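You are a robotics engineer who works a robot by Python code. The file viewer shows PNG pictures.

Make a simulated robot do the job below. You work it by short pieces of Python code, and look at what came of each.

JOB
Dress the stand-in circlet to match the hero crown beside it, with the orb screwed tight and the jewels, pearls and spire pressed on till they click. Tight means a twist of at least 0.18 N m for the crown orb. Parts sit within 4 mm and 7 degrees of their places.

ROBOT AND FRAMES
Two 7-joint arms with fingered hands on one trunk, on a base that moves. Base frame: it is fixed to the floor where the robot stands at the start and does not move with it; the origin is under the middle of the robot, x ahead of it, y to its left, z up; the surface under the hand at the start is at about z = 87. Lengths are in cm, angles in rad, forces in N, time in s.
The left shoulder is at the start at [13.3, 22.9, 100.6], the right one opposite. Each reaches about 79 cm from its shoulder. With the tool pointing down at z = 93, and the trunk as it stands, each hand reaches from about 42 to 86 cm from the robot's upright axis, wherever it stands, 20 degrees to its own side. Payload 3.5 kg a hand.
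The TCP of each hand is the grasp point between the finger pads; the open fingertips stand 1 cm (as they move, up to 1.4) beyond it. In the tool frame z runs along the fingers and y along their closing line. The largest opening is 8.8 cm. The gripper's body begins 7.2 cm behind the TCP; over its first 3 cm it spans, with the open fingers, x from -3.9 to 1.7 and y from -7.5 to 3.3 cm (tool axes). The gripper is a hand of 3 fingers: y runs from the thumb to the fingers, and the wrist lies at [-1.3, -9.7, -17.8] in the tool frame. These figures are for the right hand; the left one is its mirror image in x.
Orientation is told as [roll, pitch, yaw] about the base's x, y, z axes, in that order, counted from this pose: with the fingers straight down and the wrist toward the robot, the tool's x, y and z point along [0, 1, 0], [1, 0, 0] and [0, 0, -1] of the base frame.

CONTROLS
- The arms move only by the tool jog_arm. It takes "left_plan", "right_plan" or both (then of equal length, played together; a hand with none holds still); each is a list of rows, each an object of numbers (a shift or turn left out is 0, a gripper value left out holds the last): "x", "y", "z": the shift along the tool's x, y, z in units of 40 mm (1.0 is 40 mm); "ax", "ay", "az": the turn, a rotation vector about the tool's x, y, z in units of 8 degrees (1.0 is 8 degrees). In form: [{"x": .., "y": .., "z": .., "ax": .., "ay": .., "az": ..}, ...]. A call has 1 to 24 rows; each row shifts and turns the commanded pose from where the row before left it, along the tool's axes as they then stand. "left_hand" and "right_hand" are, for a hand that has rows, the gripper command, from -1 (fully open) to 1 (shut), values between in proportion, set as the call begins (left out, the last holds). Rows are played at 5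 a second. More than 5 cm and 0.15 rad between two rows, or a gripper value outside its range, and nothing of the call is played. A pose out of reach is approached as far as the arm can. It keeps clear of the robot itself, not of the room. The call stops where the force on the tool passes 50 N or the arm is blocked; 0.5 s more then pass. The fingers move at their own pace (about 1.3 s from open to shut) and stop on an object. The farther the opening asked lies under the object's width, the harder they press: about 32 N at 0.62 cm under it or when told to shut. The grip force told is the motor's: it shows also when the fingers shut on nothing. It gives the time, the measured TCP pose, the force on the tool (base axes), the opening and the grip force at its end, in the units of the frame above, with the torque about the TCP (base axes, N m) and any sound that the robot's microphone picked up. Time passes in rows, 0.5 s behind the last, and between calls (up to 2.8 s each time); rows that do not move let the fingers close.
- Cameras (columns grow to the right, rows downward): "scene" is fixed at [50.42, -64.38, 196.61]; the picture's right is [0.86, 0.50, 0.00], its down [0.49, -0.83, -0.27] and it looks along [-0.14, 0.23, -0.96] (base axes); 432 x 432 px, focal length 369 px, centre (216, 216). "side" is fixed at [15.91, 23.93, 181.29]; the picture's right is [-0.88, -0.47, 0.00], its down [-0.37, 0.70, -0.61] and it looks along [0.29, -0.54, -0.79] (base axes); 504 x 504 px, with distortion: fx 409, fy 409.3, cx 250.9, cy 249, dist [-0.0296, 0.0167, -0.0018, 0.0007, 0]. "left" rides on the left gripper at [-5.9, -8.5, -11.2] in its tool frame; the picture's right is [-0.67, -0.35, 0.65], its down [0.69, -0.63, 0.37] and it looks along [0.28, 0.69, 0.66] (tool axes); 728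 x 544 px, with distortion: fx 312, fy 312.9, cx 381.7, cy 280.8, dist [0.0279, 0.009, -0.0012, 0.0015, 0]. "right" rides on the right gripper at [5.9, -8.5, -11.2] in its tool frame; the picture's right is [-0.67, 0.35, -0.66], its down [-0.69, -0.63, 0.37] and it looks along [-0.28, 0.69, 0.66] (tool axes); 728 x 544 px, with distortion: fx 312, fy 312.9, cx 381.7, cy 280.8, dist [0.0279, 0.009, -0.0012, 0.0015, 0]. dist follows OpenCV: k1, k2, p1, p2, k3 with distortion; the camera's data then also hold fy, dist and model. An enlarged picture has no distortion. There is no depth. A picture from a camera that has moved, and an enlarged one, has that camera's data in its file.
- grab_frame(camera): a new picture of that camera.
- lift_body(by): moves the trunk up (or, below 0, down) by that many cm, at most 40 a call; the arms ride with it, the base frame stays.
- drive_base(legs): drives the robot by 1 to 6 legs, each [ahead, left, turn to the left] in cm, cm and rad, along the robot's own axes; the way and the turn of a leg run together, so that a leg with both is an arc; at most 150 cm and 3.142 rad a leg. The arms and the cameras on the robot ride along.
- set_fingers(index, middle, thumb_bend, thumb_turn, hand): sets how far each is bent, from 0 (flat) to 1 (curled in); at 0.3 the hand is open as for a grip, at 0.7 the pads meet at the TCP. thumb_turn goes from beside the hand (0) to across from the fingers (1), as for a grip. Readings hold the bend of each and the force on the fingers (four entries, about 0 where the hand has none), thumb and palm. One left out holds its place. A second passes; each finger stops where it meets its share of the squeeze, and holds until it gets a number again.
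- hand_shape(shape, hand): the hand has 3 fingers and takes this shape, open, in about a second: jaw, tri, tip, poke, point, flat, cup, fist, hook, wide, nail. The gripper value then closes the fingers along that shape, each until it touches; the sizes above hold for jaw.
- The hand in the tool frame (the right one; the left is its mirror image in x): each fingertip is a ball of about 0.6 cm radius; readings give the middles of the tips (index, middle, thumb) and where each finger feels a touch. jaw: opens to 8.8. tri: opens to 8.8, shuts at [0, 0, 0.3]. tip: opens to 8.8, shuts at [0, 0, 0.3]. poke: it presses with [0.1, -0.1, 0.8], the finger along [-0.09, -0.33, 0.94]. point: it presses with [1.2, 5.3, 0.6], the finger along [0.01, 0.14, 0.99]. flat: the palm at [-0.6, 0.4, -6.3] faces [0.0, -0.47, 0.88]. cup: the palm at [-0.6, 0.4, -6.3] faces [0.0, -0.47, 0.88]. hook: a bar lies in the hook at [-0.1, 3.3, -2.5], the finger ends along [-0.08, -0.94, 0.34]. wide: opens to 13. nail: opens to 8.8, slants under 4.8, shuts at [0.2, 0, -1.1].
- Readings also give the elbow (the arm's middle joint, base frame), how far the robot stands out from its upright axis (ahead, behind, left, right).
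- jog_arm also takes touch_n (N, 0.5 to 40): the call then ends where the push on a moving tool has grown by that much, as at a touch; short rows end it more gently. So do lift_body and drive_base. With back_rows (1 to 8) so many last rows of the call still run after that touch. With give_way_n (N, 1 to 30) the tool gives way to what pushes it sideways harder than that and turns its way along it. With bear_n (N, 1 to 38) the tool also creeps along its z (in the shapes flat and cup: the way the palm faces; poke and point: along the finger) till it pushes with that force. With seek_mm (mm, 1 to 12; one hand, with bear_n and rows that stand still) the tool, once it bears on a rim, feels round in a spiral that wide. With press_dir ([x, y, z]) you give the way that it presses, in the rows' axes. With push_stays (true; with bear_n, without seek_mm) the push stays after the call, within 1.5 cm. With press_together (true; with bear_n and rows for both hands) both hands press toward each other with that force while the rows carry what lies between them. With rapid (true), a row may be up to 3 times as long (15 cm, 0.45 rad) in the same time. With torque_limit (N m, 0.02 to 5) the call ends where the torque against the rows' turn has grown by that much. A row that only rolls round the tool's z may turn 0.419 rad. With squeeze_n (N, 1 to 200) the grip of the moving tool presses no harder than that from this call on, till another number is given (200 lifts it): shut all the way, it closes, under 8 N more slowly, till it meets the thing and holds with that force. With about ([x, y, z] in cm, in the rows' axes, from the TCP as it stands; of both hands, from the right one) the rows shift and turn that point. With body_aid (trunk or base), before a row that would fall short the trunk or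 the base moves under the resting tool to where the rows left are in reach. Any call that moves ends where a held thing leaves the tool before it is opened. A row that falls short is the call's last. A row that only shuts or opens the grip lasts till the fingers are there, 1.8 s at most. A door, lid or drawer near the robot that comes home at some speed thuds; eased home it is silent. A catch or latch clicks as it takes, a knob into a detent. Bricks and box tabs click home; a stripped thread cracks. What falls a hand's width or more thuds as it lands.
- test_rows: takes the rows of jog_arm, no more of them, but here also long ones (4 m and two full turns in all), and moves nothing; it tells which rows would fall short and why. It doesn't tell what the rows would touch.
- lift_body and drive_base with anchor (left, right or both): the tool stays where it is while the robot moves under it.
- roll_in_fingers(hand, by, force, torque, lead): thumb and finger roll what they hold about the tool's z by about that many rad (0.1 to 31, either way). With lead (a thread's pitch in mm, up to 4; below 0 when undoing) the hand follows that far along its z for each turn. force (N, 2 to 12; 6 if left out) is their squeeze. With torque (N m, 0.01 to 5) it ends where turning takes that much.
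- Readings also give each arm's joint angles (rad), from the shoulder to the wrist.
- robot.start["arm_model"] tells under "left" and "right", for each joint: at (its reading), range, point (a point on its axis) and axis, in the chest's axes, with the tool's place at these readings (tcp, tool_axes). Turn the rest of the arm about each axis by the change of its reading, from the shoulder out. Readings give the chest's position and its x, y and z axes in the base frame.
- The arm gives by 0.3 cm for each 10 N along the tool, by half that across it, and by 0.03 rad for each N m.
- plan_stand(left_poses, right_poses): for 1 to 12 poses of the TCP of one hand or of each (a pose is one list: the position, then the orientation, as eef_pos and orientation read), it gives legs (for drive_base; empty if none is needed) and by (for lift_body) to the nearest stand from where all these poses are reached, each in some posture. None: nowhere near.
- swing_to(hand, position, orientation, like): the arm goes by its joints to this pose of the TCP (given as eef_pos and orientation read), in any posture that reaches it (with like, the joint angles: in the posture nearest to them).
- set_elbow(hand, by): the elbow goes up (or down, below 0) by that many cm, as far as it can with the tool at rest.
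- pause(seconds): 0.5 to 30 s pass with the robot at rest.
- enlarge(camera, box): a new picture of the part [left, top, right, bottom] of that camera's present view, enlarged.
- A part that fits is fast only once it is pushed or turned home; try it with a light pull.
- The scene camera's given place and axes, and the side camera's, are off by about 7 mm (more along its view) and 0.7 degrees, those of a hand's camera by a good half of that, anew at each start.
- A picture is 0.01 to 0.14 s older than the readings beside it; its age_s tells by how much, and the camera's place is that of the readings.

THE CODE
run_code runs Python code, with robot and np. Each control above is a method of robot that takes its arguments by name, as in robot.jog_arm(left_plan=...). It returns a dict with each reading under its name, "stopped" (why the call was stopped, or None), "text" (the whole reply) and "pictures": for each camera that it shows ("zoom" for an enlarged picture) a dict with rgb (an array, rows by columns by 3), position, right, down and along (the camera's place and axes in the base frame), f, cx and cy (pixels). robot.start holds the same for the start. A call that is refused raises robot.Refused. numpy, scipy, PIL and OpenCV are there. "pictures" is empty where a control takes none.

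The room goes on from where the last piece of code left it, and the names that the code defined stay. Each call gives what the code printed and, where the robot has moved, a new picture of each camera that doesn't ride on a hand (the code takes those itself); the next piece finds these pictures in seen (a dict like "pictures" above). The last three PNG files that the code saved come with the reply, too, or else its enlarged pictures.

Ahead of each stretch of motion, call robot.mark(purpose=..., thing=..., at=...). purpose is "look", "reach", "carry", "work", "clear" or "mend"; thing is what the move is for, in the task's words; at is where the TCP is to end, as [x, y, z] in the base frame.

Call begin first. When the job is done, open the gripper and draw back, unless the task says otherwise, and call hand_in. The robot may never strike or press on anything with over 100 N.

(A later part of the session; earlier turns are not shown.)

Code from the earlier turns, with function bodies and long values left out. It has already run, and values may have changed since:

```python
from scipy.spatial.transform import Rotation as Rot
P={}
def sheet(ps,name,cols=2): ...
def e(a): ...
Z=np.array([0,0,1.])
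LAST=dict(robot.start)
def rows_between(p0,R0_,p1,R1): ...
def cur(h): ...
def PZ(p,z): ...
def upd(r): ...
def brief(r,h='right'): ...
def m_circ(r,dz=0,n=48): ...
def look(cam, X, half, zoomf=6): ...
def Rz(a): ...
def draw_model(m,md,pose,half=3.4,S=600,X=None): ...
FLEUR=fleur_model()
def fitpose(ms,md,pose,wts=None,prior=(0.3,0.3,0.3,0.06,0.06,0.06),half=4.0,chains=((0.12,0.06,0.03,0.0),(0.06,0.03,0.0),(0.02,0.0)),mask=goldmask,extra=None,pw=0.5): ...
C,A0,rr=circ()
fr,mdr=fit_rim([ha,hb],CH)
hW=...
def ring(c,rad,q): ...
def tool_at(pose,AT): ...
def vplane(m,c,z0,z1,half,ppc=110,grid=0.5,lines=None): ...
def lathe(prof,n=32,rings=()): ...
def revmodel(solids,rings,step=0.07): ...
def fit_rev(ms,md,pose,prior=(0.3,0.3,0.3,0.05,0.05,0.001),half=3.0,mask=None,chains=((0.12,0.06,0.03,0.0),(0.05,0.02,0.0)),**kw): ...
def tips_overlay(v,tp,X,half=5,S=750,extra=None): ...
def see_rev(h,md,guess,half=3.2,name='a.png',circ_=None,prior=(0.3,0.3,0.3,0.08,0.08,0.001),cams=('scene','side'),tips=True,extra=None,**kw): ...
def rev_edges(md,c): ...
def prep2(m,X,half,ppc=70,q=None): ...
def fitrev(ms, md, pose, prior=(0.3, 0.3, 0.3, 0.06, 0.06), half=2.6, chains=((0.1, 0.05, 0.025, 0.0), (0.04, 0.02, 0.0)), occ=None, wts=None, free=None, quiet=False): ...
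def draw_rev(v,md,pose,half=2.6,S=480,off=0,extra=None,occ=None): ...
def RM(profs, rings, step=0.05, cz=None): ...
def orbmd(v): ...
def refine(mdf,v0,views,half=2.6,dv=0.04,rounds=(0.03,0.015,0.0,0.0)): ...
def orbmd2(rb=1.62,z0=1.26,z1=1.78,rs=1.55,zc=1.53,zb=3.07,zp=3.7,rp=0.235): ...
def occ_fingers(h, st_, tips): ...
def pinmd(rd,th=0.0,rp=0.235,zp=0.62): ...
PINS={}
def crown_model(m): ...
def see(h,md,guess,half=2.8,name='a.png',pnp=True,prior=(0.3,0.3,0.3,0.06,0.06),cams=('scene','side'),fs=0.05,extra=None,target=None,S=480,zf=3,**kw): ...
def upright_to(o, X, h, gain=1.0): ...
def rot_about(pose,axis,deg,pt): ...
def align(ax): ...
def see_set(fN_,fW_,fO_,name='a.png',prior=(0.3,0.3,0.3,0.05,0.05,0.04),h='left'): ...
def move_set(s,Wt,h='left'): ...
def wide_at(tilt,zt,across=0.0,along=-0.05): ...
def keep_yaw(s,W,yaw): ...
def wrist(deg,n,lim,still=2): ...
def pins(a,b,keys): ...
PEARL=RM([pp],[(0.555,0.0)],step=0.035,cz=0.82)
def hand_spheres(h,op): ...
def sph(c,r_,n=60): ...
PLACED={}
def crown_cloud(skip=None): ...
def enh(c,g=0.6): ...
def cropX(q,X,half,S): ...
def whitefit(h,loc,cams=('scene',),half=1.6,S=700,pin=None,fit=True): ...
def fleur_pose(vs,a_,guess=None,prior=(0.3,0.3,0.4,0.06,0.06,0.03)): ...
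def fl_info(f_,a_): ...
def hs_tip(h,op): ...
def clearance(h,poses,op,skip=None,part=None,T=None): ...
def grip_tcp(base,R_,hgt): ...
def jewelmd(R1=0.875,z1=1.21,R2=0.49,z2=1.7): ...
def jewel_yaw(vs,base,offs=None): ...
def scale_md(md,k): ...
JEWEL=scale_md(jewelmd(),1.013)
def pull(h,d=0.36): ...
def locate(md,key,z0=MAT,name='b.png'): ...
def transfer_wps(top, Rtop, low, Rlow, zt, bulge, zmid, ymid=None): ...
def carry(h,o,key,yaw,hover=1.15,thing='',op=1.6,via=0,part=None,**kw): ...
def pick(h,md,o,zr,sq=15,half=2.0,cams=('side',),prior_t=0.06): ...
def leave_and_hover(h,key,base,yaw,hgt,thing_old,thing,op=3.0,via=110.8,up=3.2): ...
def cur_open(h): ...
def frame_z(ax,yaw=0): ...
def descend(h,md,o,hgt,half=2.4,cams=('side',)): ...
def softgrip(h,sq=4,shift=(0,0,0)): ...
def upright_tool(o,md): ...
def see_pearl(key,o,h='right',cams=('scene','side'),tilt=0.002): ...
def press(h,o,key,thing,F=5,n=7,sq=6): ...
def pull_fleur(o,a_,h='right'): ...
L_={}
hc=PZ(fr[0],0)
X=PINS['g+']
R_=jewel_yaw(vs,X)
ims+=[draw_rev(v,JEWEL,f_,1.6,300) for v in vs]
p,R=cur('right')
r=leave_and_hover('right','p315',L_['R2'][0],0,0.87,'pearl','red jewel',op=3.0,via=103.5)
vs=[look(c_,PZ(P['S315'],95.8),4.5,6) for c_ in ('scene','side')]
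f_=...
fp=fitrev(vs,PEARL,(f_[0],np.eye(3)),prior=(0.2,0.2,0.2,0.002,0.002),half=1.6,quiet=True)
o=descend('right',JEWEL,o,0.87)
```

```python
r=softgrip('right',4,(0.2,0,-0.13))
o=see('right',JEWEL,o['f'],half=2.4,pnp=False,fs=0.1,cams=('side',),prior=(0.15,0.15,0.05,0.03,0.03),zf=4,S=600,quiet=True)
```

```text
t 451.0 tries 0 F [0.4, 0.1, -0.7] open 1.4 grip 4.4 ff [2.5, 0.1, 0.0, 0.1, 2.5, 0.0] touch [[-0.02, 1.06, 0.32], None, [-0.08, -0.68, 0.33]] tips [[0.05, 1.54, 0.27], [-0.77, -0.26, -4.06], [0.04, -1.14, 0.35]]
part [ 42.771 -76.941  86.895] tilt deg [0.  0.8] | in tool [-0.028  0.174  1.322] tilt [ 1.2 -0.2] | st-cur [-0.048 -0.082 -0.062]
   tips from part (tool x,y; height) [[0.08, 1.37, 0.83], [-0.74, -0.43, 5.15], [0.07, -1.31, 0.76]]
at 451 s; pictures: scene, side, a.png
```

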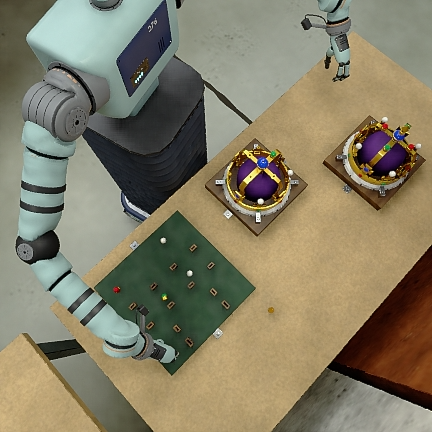

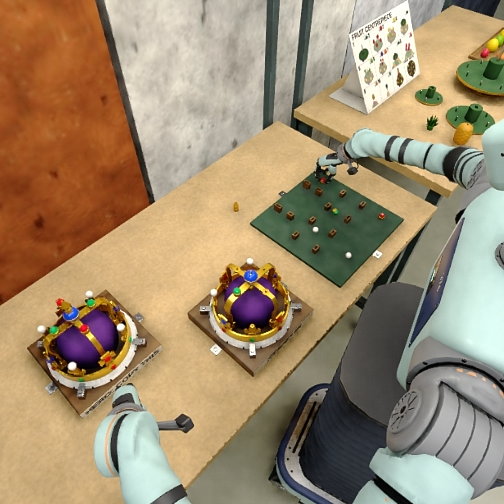

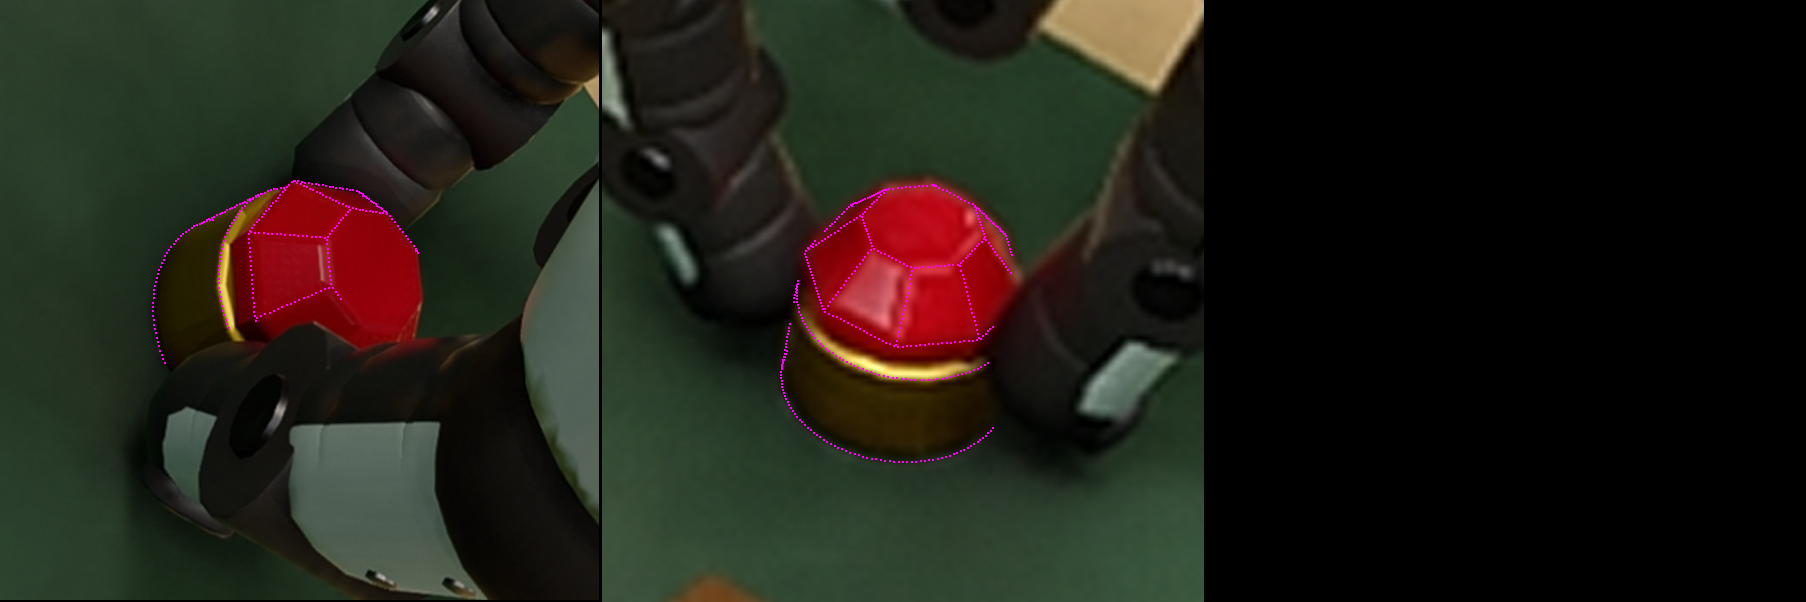

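```python
a=look('scene',PZ(C,103),8,6); b=look('side',PZ(C,103),8,6)
sheet(pins(a,b,['r+','r-','g-']),'b.png',6)
jy=np.degrees(np.arctan2(o['f'][1][1,0],o['f'][1][0,0])); hy=np.degrees(LAST['right_orientation'][2]); py=hy+(30.25-jy); py=py+45*round((60-py)/45); print(jy,hy,py)
r=carry('right',o,'r+',py,hover=1.15,thing='red jewel',via=108.5)
o=see('right',JEWEL,o['tool'],half=2.2,target=PINS['r+'],extra=m_circ(0.09,0.57,16)[0]+PINS['r+'],prior=(0.2,0.2,0.2,0.06,0.06),zf=4,S=500)
```

```text
r+ [ 44.62  -23.041 103.123] moved [0.002 0.    0.005] r 4.44 544
r- [ 35.93  -20.777 103.133] moved [-0.003 -0.002  0.002] r 4.54 585
g- [ 39.211 -26.194 102.724] moved [ 0.005 -0.003  0.015] r 4.42 334
12.598068062184915 0.4583662361046586 63.110298173919745
0 21 [38.4, 38.0, 36.1, 34.1, 32.2, 30.5, 28.9, 27.0, 24.2, 21.4, 18.6, 15.8, 13.2, 11.0, 9.5, 7.8, 6.6, 4.7, 2.9, 2.0, 1.0]
t 456.3 stopped: None | pos [44.68, -23.34, 105.26] rpy [-0.23  0.4  62.91] F [0.3, -0.2, -0.1] T [-0.03, 0.01, 0.03] open 1.44 grip 3.9
    right_touch : [[0.03, 1.11, 0.32], None, [-0.07, -0.71, 0.28]]
    right joints allow a turn about the tool's z of : [1.571, -2.094]
   rows 21 err [ 0.164 -0.156 -0.235] deg [-0.46 -0.02 -0.2 ] q [0.852, 0.564, -0.766, 1.798, 1.466, -1.482, 0.419] tips [[0.02, 1.34, 0.28], [-0.74, -0.13, -4.59], [0.02, -1.09, 0.29]]
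[3.7, 0.1, 0.1, 0.0, 3.6, 0.0] [[0.03, 1.11, 0.32], None, [-0.07, -0.71, 0.28]]
pnp [ 0.022 -0.087  0.052] [1.5 2.4 1.5] n 2426 score 1160
scores [470, 555] [[-0.03, 0.1, 0.03]]
part [ 44.702 -23.266 103.935] tilt deg [-0.1  1.2] | in tool [-0.069  0.181  1.437] tilt [0.6 0.8] | st-cur [-0.121 -0.051  0.113]
   tips from part (tool x,y; height) [[0.09, 1.16, 0.95], [-0.67, -0.31, 5.8], [0.09, -1.27, 0.91]] OFF [ 0.082 -0.226  0.812]
at 456 s; pictures: scene, side, b.png, a.png
```

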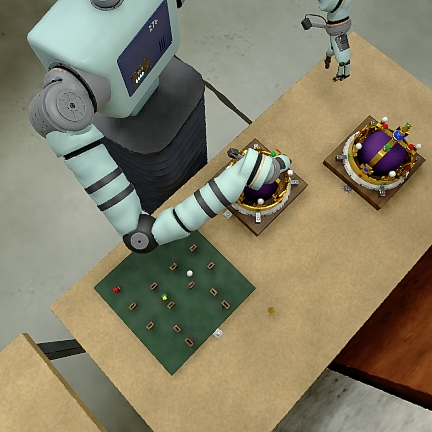

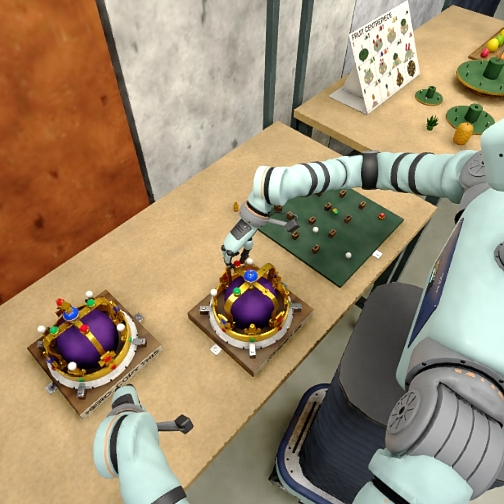

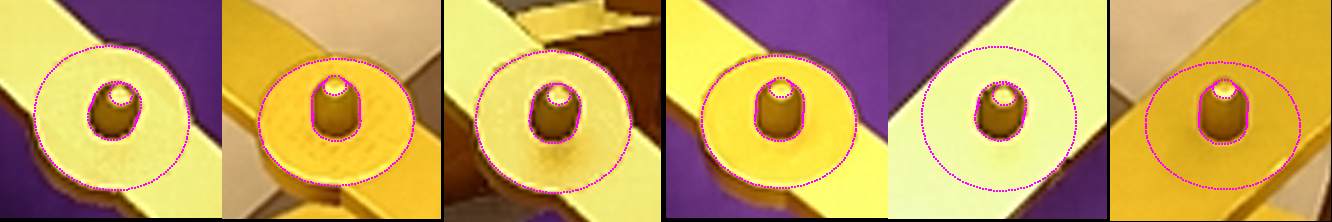

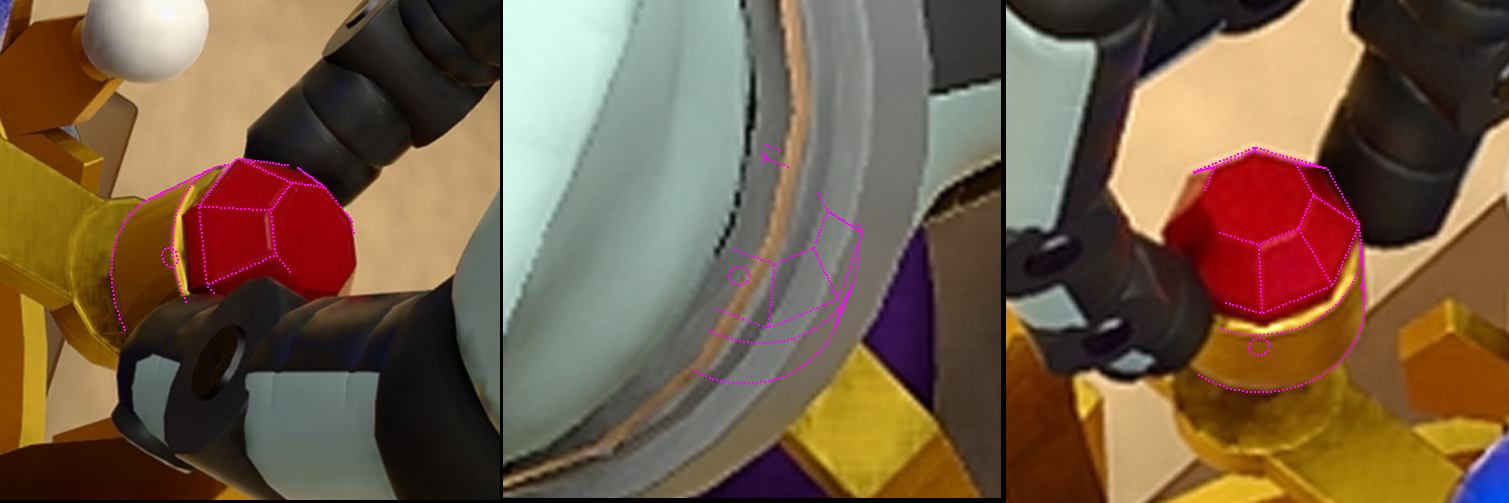

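```python
def see_j(key,o,cams=('side',),h='right',md=None,**kw):
    return see(h,md or JEWEL,o['tool'],half=2.2,target=PINS[key],extra=m_circ(0.09,0.57,16)[0]+PINS[key],prior=(0.2,0.2,0.2,0.06,0.06),zf=4,S=500,cams=cams,**kw)
o=see_j('r+',o)
p,R=cur('right'); off=o['f'][0]-PINS['r+']
r=upd(robot.jog_arm(right_plan=[rows_between(p,R,p-PZ(off,0)*0.85,R)])); brief(r)
o=see_j('r+',o)
```

```text
pnp [ 0.023 -0.086  0.051] [1.4 2.5 1.5] n 2426 score 1167
scores [528, 527] [[-0.03, -0.01, -0.02]]
part [ 44.744 -23.341 103.811] tilt deg [0.  1.1] | in tool [-0.094  0.23   1.5  ] tilt [0.5 0.8] | st-cur [-0.124 -0.158  0.052]
   tips from part (tool x,y; height) [[0.11, 1.11, 1.02], [-0.65, -0.36, 5.86], [0.11, -1.32, 0.97]] OFF [ 0.124 -0.3    0.688]
t 457.0 stopped: None | pos [44.27, -22.98, 105.23] rpy [-0.11  0.46 63.08] F [0.8, 0.2, 0.1] T [0.0, 0.0, -0.02] open 1.44 grip 4.1
    right_touch : [[0.03, 1.06, 0.3], None, [0.04, -0.72, 0.35]]
    right joints allow a turn about the tool's z of : [1.571, -2.094]
pnp [ 0.04  -0.125  0.017] [1.8 0.9 1. ] n 2444 score 1204
scores [505, 503] [[-0.03, 0.0, -0.03]]
part [ 44.528 -22.925 103.794] tilt deg [-0.1  0.9] | in tool [-0.094  0.233  1.495] tilt [0.5 0.5] | st-cur [ 0.069 -0.105  0.06 ]
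   tips from part (tool x,y; height) [[0.11, 1.11, 1.01], [-0.65, -0.36, 5.86], [0.11, -1.32, 0.97]] OFF [-0.092  0.116  0.671]
at 457 s; pictures: scene, side, a.png
```

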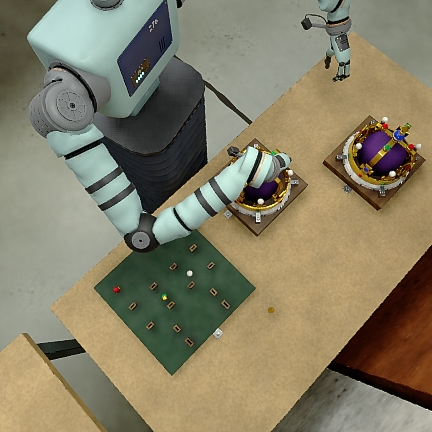

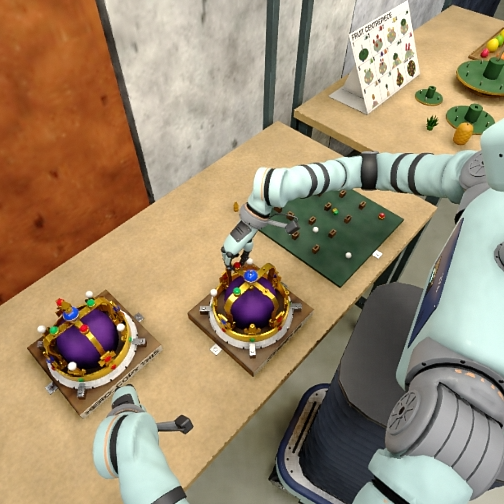

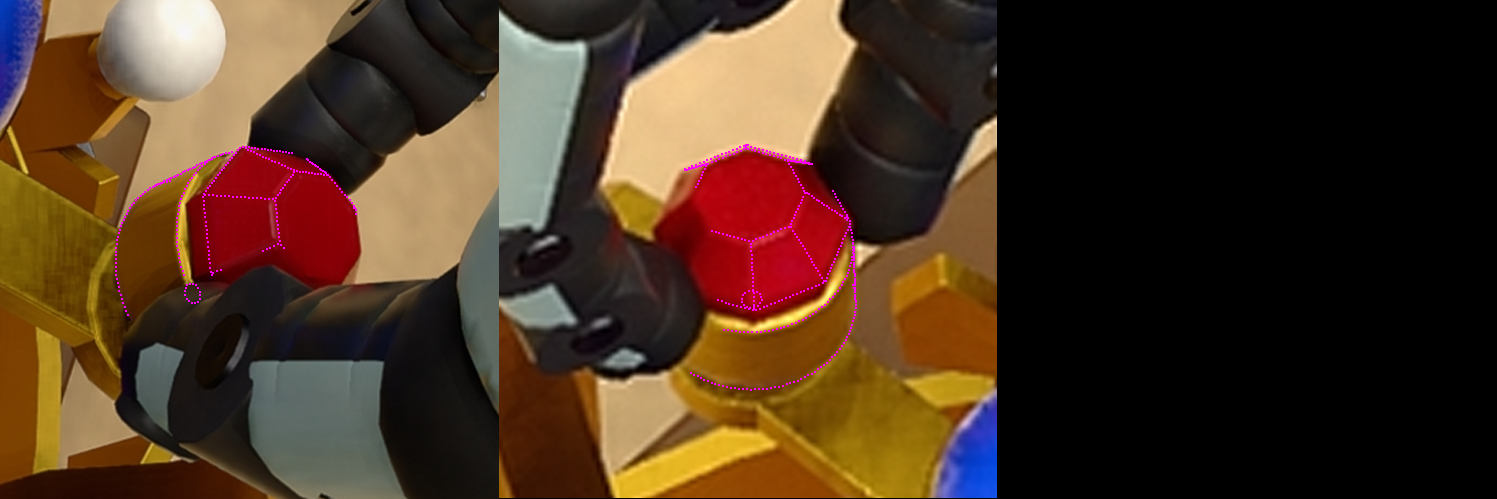

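```python
r=press('right',o,'r+','red jewel',F=4,n=7,sq=6)
o=see_j('r+',o)
```

```text
t 458.8 stopped: None | pos [44.49, -23.06, 104.48] rpy [-0.17  0.4  62.85] F [1.8, 0.0, 2.1] T [0.01, 0.0, -0.06] open 1.35 grip 5.8
    left_mean force : [0.06, 0.03, 0.04]
    right_mean force : [-0.17, 0.02, 1.03]
    right_touch : [[0.01, 1.11, 0.42], None, [0.01, -0.7, 0.3]]
    right joints allow a turn about the tool's z of : [1.571, -2.269]
    heard : snap
sank 0.75 of 0.6714276528905714 [6.3, 0.0, 0.1, 0.0, 5.7, 0.1] [[0.02, 1.34, 0.28], [-0.65, -0.27, -4.93], [-0.1, -1.12, 0.17]]
pnp [ 0.05  -0.09   0.065] [ 2.4  2.5 -0.1] n 2422 score 1173
scores [508, 507] [[-0.04, -0.01, -0.01]]
part [ 44.658 -23.08  103.093] tilt deg [-0.1 -0.2] | in tool [-0.12   0.234  1.403] tilt [-0.  -0.4] | st-cur [-0.044 -0.168  0.017]
   tips from part (tool x,y; height) [[0.14, 1.11, 0.89], [-0.53, -0.5, 6.12], [0.02, -1.35, 1.02]] OFF [ 0.038 -0.039 -0.03 ]
at 459 s; pictures: scene, side, a.png
```

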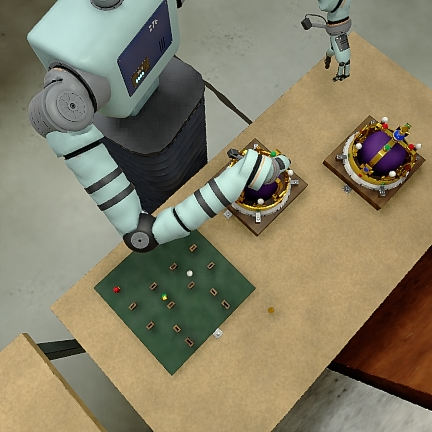

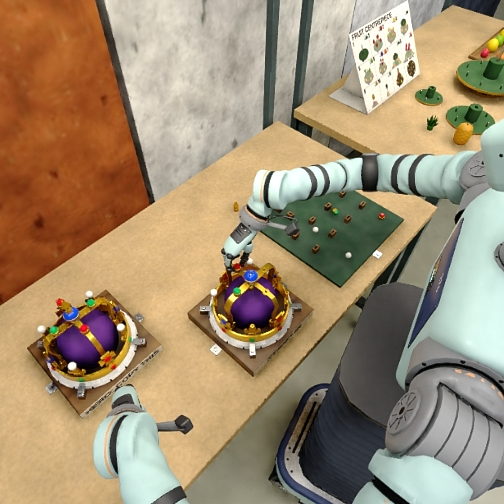

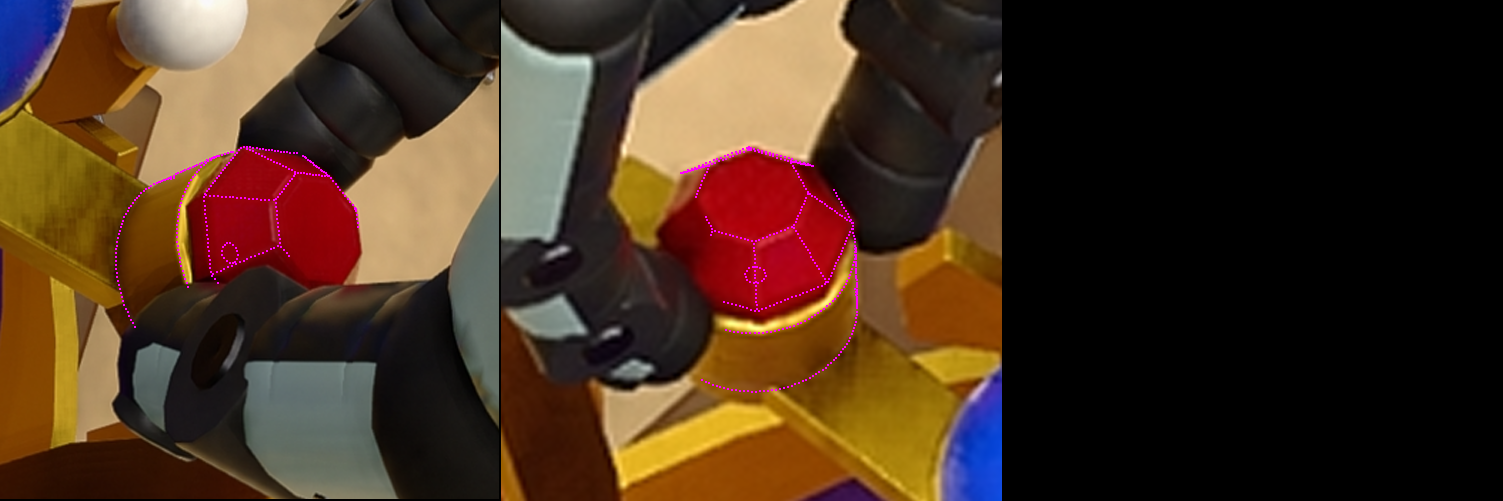

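```python
r=pull('right',0.36)
o=see_j('r+',o)
```

```text
pull: rose 0.03999999999999204 F [-0.23, 0.14, -2.47] [-0.4, -0.4, -3.3] open 1.33 heard None
pnp [ 0.163 -0.167  0.109] [3.1 5.6 1.7] n 2433 score 1192
scores [511, 514] [[-0.06, 0.01, -0.03]]
part [ 44.619 -23.086 103.126] tilt deg [-0.4 -0. ] | in tool [-0.095  0.244  1.565] tilt [ 0.5 -0.4] | st-cur [-0.009 -0.057  0.173]
   tips from part (tool x,y; height) [[0.12, 1.1, 1.06], [-0.55, -0.51, 6.27], [-0.0, -1.36, 1.19]] OFF [-0.001 -0.045  0.003]
at 460 s; pictures: scene, side, a.png
```

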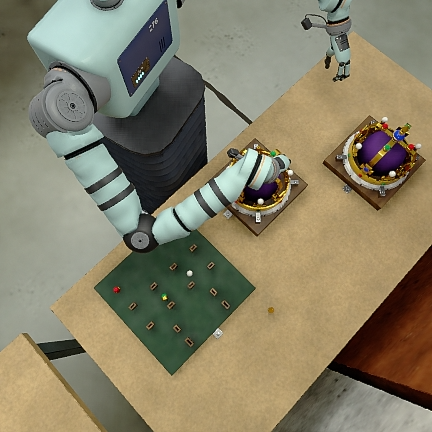

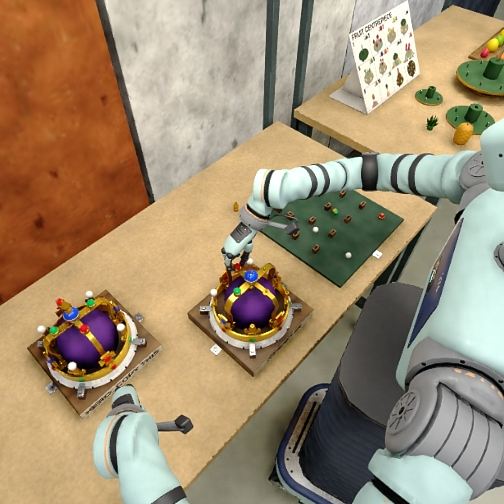

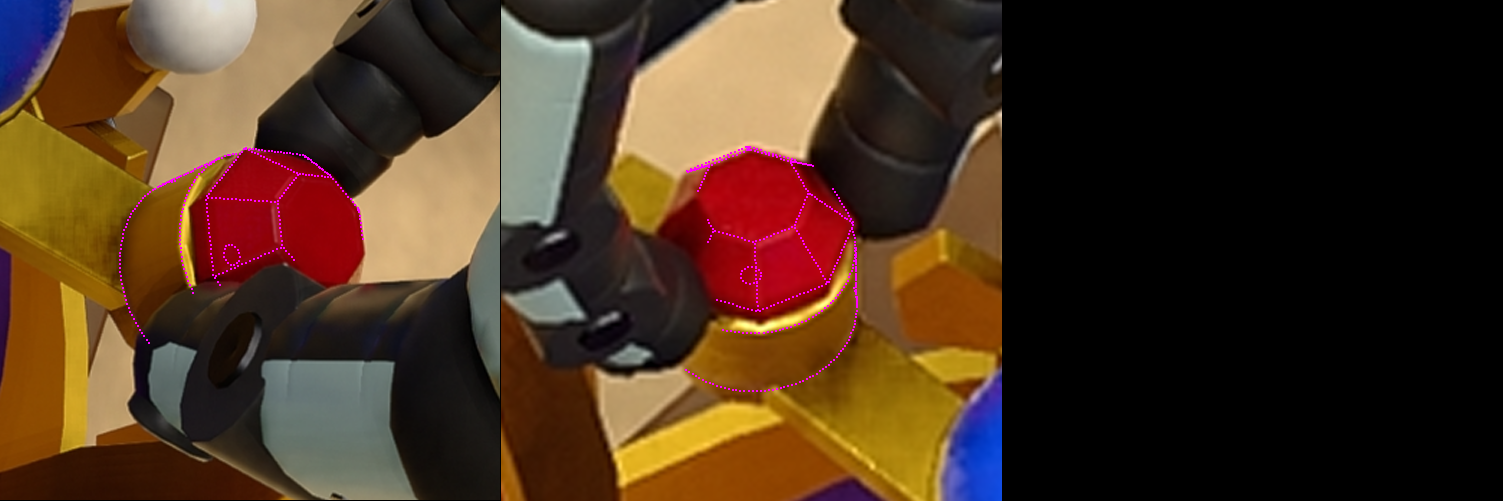

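```python
PLACED['r+']=1
r=leave_and_hover('right','r+',L_['R1'][0],36,0.9,'red jewel','second red jewel',op=3.0,via=109.5)
o=see('right',JEWEL,L_['R1'],half=2.4,pnp=False,fs=0.3,prior=(0.05,0.05,0.02,0.002,0.002),zf=4,S=500,cams=('side',))
```

```text
0 20 [2.0, 3.4, 3.8, 5.0, 6.4, 6.8, 8.2, 10.3, 12.7, 15.2, 17.9, 20.4, 22.8, 25.4, 28.1, 30.9, 33.9, 36.9, 38.6, 39.5]
released 2.91 [0.1, 0.1, 0.0, 0.0, 0.0, 0.0] None
t 466.0 stopped: None | pos [20.64, -70.78, 91.34] rpy [ 0.17 -0.06 36.33] F [0.0, 0.8, -0.3] T [0.0, -0.01, 0.01] open 2.91 grip 0.0
    right joints allow a turn about the tool's z of : [4.712, -3.665]
   rows 20 err [-0.245  0.035 -0.072] deg [0.17 0.06 0.33] q [-0.681, 1.016, 0.291, 1.766, 1.991, -1.035, -0.855] tips [[-0.01, 2.17, 0.32], [-0.71, -0.34, -4.04], [-0.02, -2.12, 0.23]]
scores [840, 840] [[0.01, -0.05, 0.09]]
part [ 20.822 -70.868  86.886] tilt deg [-0.  0.] | in tool [-0.081  0.16   4.668] tilt [0.2 0. ] | st-cur [ 0.007 -0.128  0.214]
   tips from part (tool x,y; height) [[0.07, 2.01, 4.13], [-0.63, -0.5, 8.49], [0.06, -2.28, 4.22]]
at 466 s; pictures: scene, side, a.png
```

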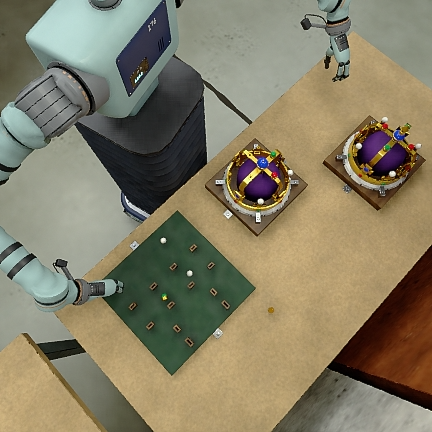

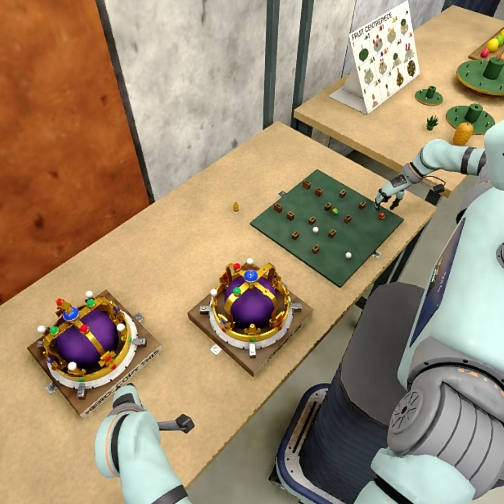

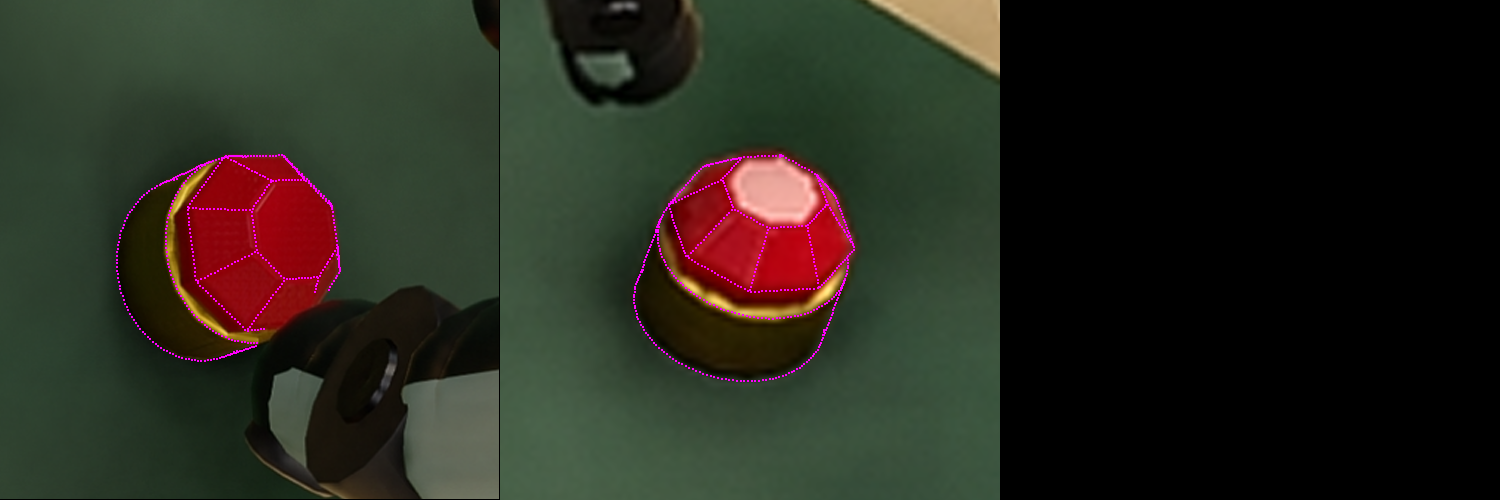

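```python
o=descend('right',JEWEL,o,0.92)
```

```text
touch None F [-0.1, -0.5, -0.2] tips [[-0.01, 2.17, 0.32], [-0.71, -0.34, -4.04], [-0.02, -2.12, 0.23]]
part [ 20.829 -70.864  86.887] tilt deg [-0.1  0.1] | in tool [ 0.041 -0.26   1.264] tilt [ 0.2 -0. ] | st-cur [-0.006 -0.037  0.   ]
   tips from part (tool x,y; height) [[-0.05, 2.43, 0.72], [-0.75, -0.08, 5.08], [-0.06, -1.86, 0.81]]
at 468 s; pictures: scene, side, a.png
```

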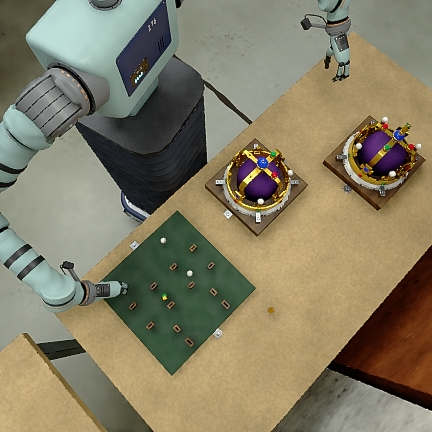

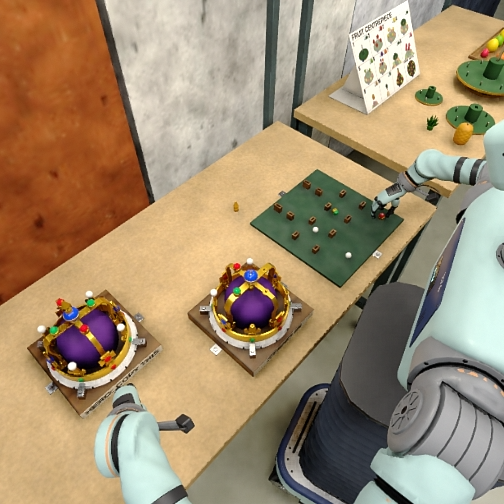

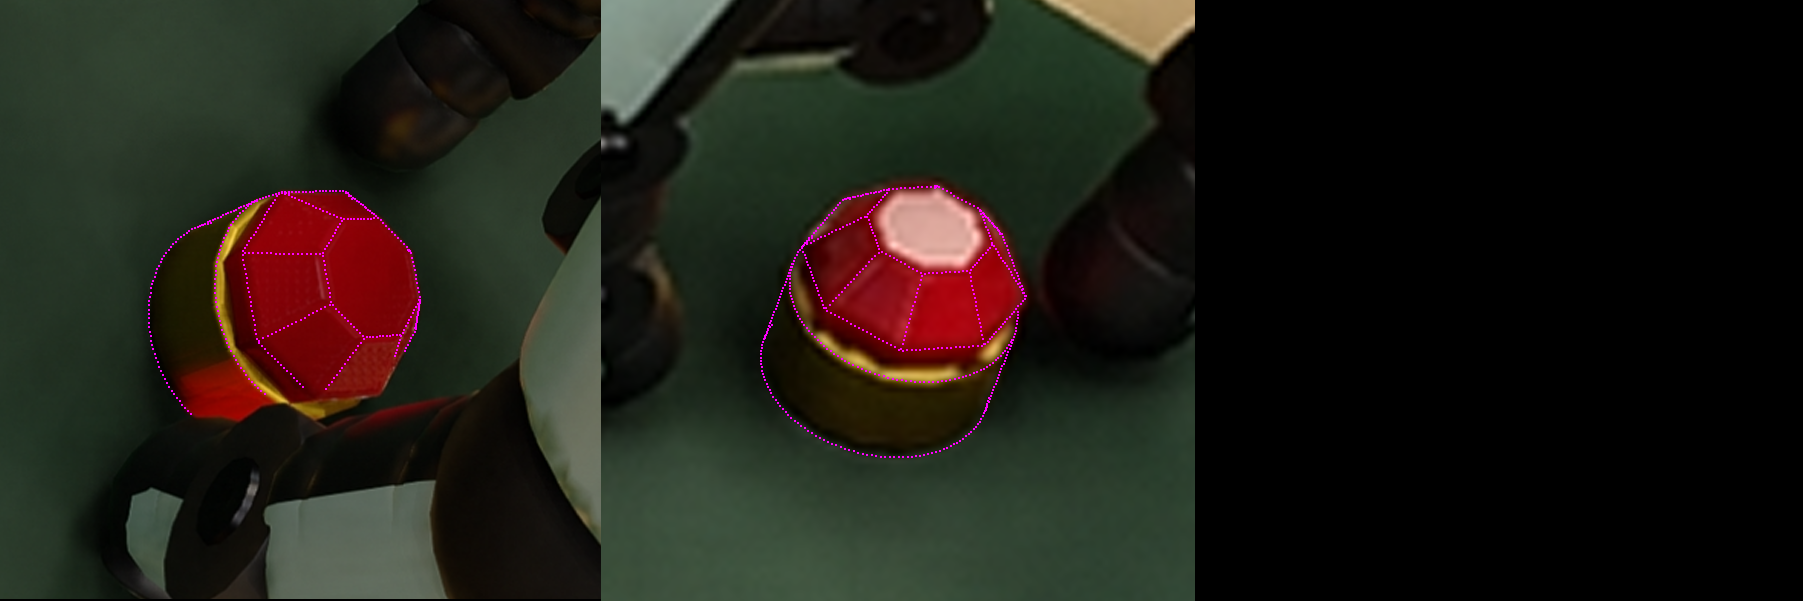

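```python
r=softgrip('right',4,(0,-0.22,-0.06))
o=see('right',JEWEL,o['f'],half=2.4,pnp=False,fs=0.1,cams=('side',),prior=(0.15,0.15,0.05,0.03,0.03),zf=4,S=600,quiet=True)
```

```text
t 469.5 tries 0 F [-0.9, -0.4, 0.2] open 1.34 grip 4.3 ff [3.5, 0.0, 0.0, 0.1, 3.6, 0.0] touch [[-0.03, 0.9, 0.37], None, [0.02, -0.92, 0.24]] tips [[-0.03, 1.32, 0.28], [-0.74, -0.34, -4.1], [-0.06, -1.34, 0.37]]
part [ 20.924 -70.82   86.887] tilt deg [-1.   0.8] | in tool [0.007 0.066 1.276] tilt [ 1.5 -0.3] | st-cur [ 0.005 -0.051  0.013]
   tips from part (tool x,y; height) [[-0.04, 1.25, 0.77], [-0.75, -0.41, 5.14], [-0.07, -1.41, 0.69]]
at 469 s; pictures: scene, side, a.png
```

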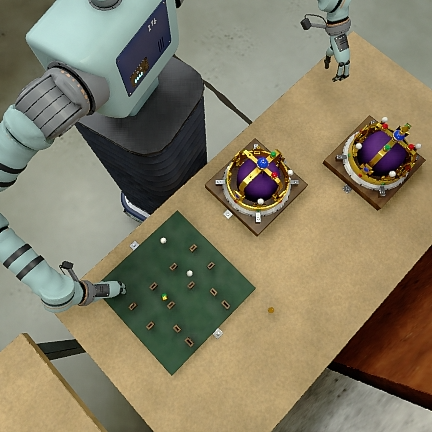

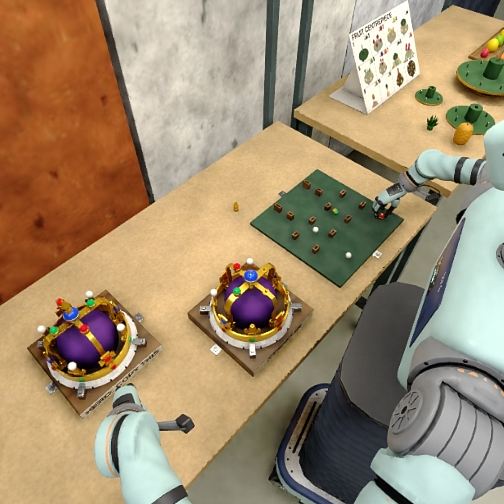

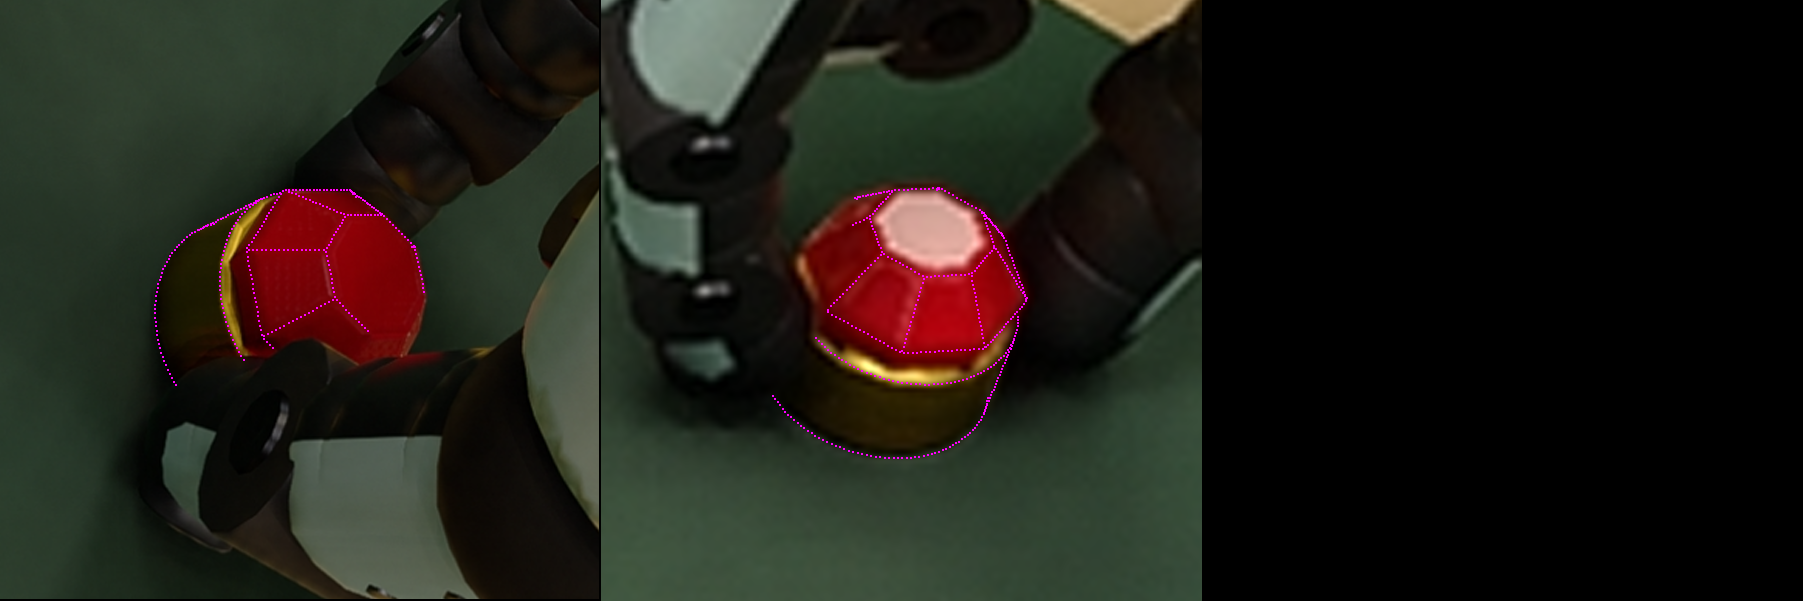

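```python
a=look('scene',PZ(C,103),8,6); b=look('side',PZ(C,103),8,6)
sheet(pins(a,b,['r-','g-']),'b.png',6)
jy=np.degrees(np.arctan2(o['f'][1][1,0],o['f'][1][0,0])); hy=np.degrees(LAST['right_orientation'][2]); py=hy+(30.25-jy); py=py+45*round((60-py)/45); print(jy,hy,py)
r=carry('right',o,'r-',py,hover=1.3,thing='second red jewel',via=108.5)
o=see_j('r-',o,cams=('scene','side'))
```

```text
r- [ 35.934 -20.789 103.136] moved [ 0.004 -0.012  0.003] r 4.53 545
g- [ 39.206 -26.211 102.732] moved [-0.005 -0.017  0.008] r 4.44 414
10.560990466164492 36.09634109324186 55.78535062707737
0 20 [40.0, 39.3, 36.7, 33.7, 30.7, 27.9, 25.2, 22.7, 20.2, 17.6, 15.0, 12.5, 10.0, 8.0, 6.7, 6.1, 4.1, 3.0, 2.2, 1.1]
t 474.7 stopped: None | pos [35.97, -20.71, 105.65] rpy [-0.11  0.11 55.58] F [0.5, 0.8, -0.5] T [0.0, 0.0, -0.02] open 1.07 grip 3.7
    right_touch : [[0.14, 1.01, 0.41], None, [0.18, -0.76, 0.33]]
    right joints allow a turn about the tool's z of : [1.047, -4.887]
   rows 20 err [0.067 0.138 0.037] deg [-0.16 -0.03 -0.21] q [0.787, 0.545, -0.866, 2.135, 1.283, -1.656, 0.916] tips [[0.03, 1.35, 0.38], [-0.71, -0.36, -4.57], [0.06, -1.25, 0.32]]
[4.1, 0.0, 0.1, 0.1, 4.0, 0.0] [[0.14, 1.01, 0.41], None, [0.18, -0.76, 0.33]]
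pnp [-0.04  -0.027  0.105] [1.8 1.3 0.3] n 2488 score 1074
scores [740, 740] [[-0.02, 0.01, -0.0]]
part [ 35.801 -20.661 104.351] tilt deg [1.7 3.6] | in tool [0.111 0.065 1.436] tilt [0.7 3.8] | st-cur [-0.11  -0.066  0.137]
   tips from part (tool x,y; height) [[-0.08, 1.29, 0.92], [-0.82, -0.42, 5.74], [-0.05, -1.31, 0.81]] OFF [-0.133  0.128  1.215]
at 475 s; pictures: scene, side, b.png, a.png
```

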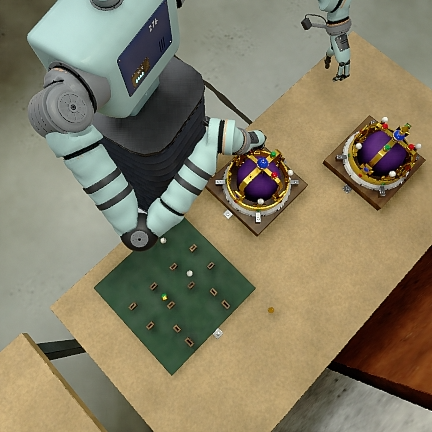

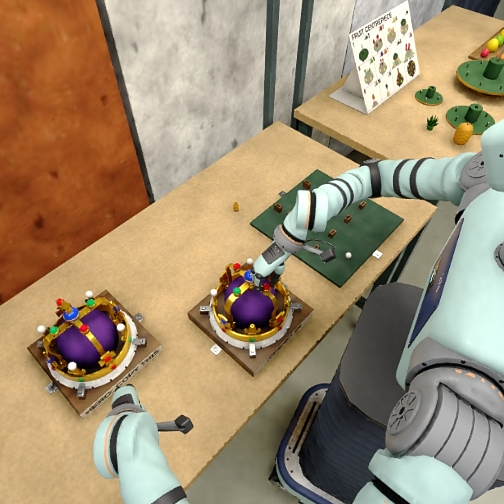

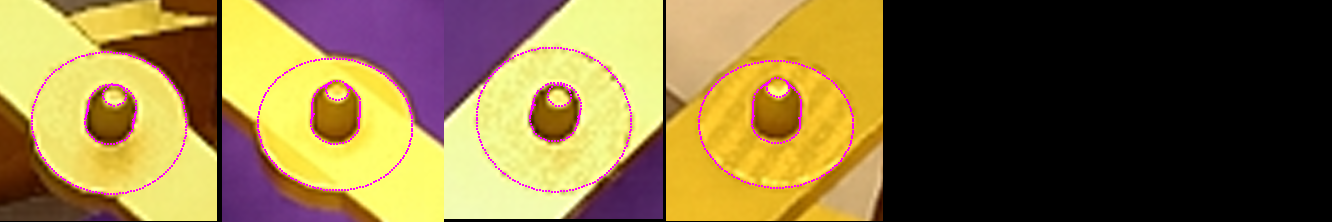

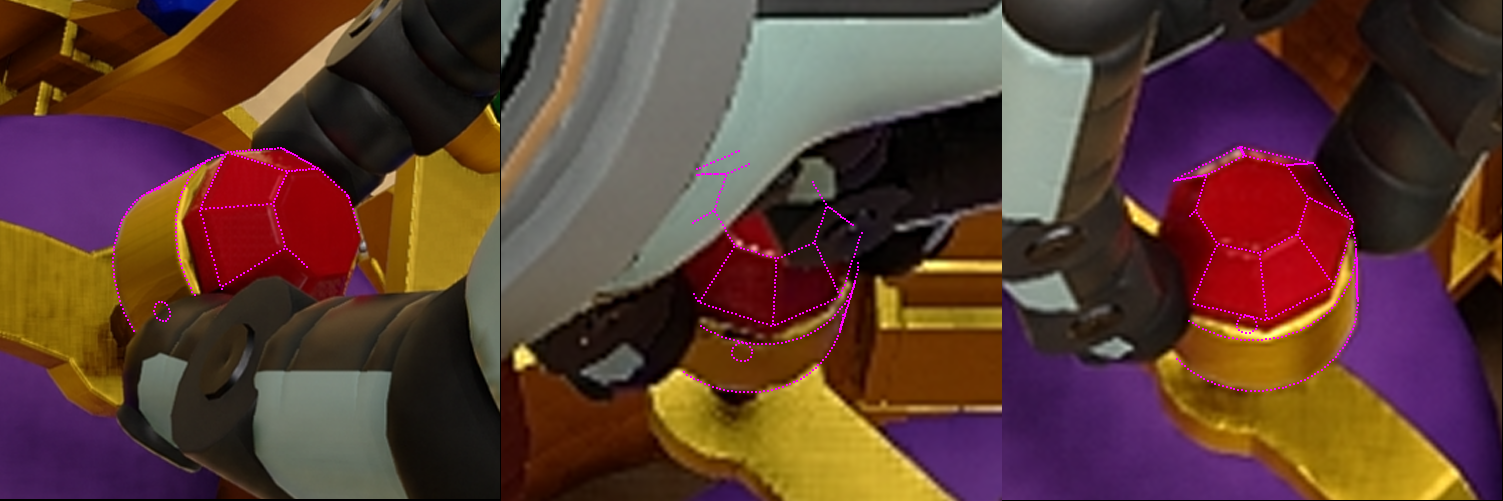

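```python
def press2(h,o,key,thing,F=4,n=7,sq=6,k=0.8,gain=0.8,pd=None,hov=0.85):
    p,R=cur(h); f=o['f']; off=f[0]-PINS[key]; w=np.cross(f[1][:,2],Z); dR=Rot.from_rotvec(w*k).as_matrix()
    b=f[0]-(o['st'][0]-p)   # base of the part, in the arm's own frame
    d=np.array([-off[0]*gain,-off[1]*gain,-max(0,off[2]-hov)]); p1=b+d+dR@(p-b); R1=dR@R
    robot.mark(purpose='work',thing=thing,at=[float(x) for x in p1-Z*min(hov,off[2])])
    kw={} if pd is None else dict(press_dir=[float(x) for x in R1.T@pd])
    r=upd(robot.jog_arm(**{h+'_plan':[rows_between(p,R,p1,R1)]+[{'x':0.0}]*n},bear_n=F,squeeze_n=sq,**kw)); brief(r,h); print('sank',p[2]-cur(h)[0][2],'of',off[2],r[h+'_finger forces'],r[h+'_fingertips']); return r
r=press2('right',o,'r-','second red jewel',F=4,n=8)
o=see_j('r-',o)
```

```text
t 476.7 stopped: None | pos [35.98, -20.82, 104.4] rpy [ 0.4  -2.92 55.98] F [-0.8, 0.9, 2.8] T [-0.01, 0.02, 0.03] open 1.16 grip 5.6
    left_mean force : [-0.07, 0.22, -0.22]
    right_mean force : [-0.31, 0.01, 1.0]
    right_touch : [[-0.02, 0.86, 0.42], None, [0.03, -0.78, 0.29]]
    right joints allow a turn about the tool's z of : [1.222, -4.887]
    heard : snap
sank 1.25 of 1.2145671422877058 [6.8, 0.1, 0.0, 0.0, 7.2, 0.1] [[0.0, 1.22, 0.38], [-0.63, -0.18, -4.91], [0.0, -1.17, 0.25]]
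pnp [ 0.015 -0.09   0.133] [1.6 3.4 2.7] n 2401 score 1038
scores [535, 536] [[0.0, 0.01, -0.02]]
part [ 35.971 -20.787 103.148] tilt deg [-0.7  0.1] | in tool [0.073 0.034 1.387] tilt [1.2 2.6] | st-cur [ 0.006 -0.104  0.13 ]
   tips from part (tool x,y; height) [[-0.07, 1.19, 0.84], [-0.7, -0.21, 6.04], [-0.07, -1.2, 0.86]] OFF [0.037 0.001 0.011]
at 477 s; pictures: scene, side, a.png
```

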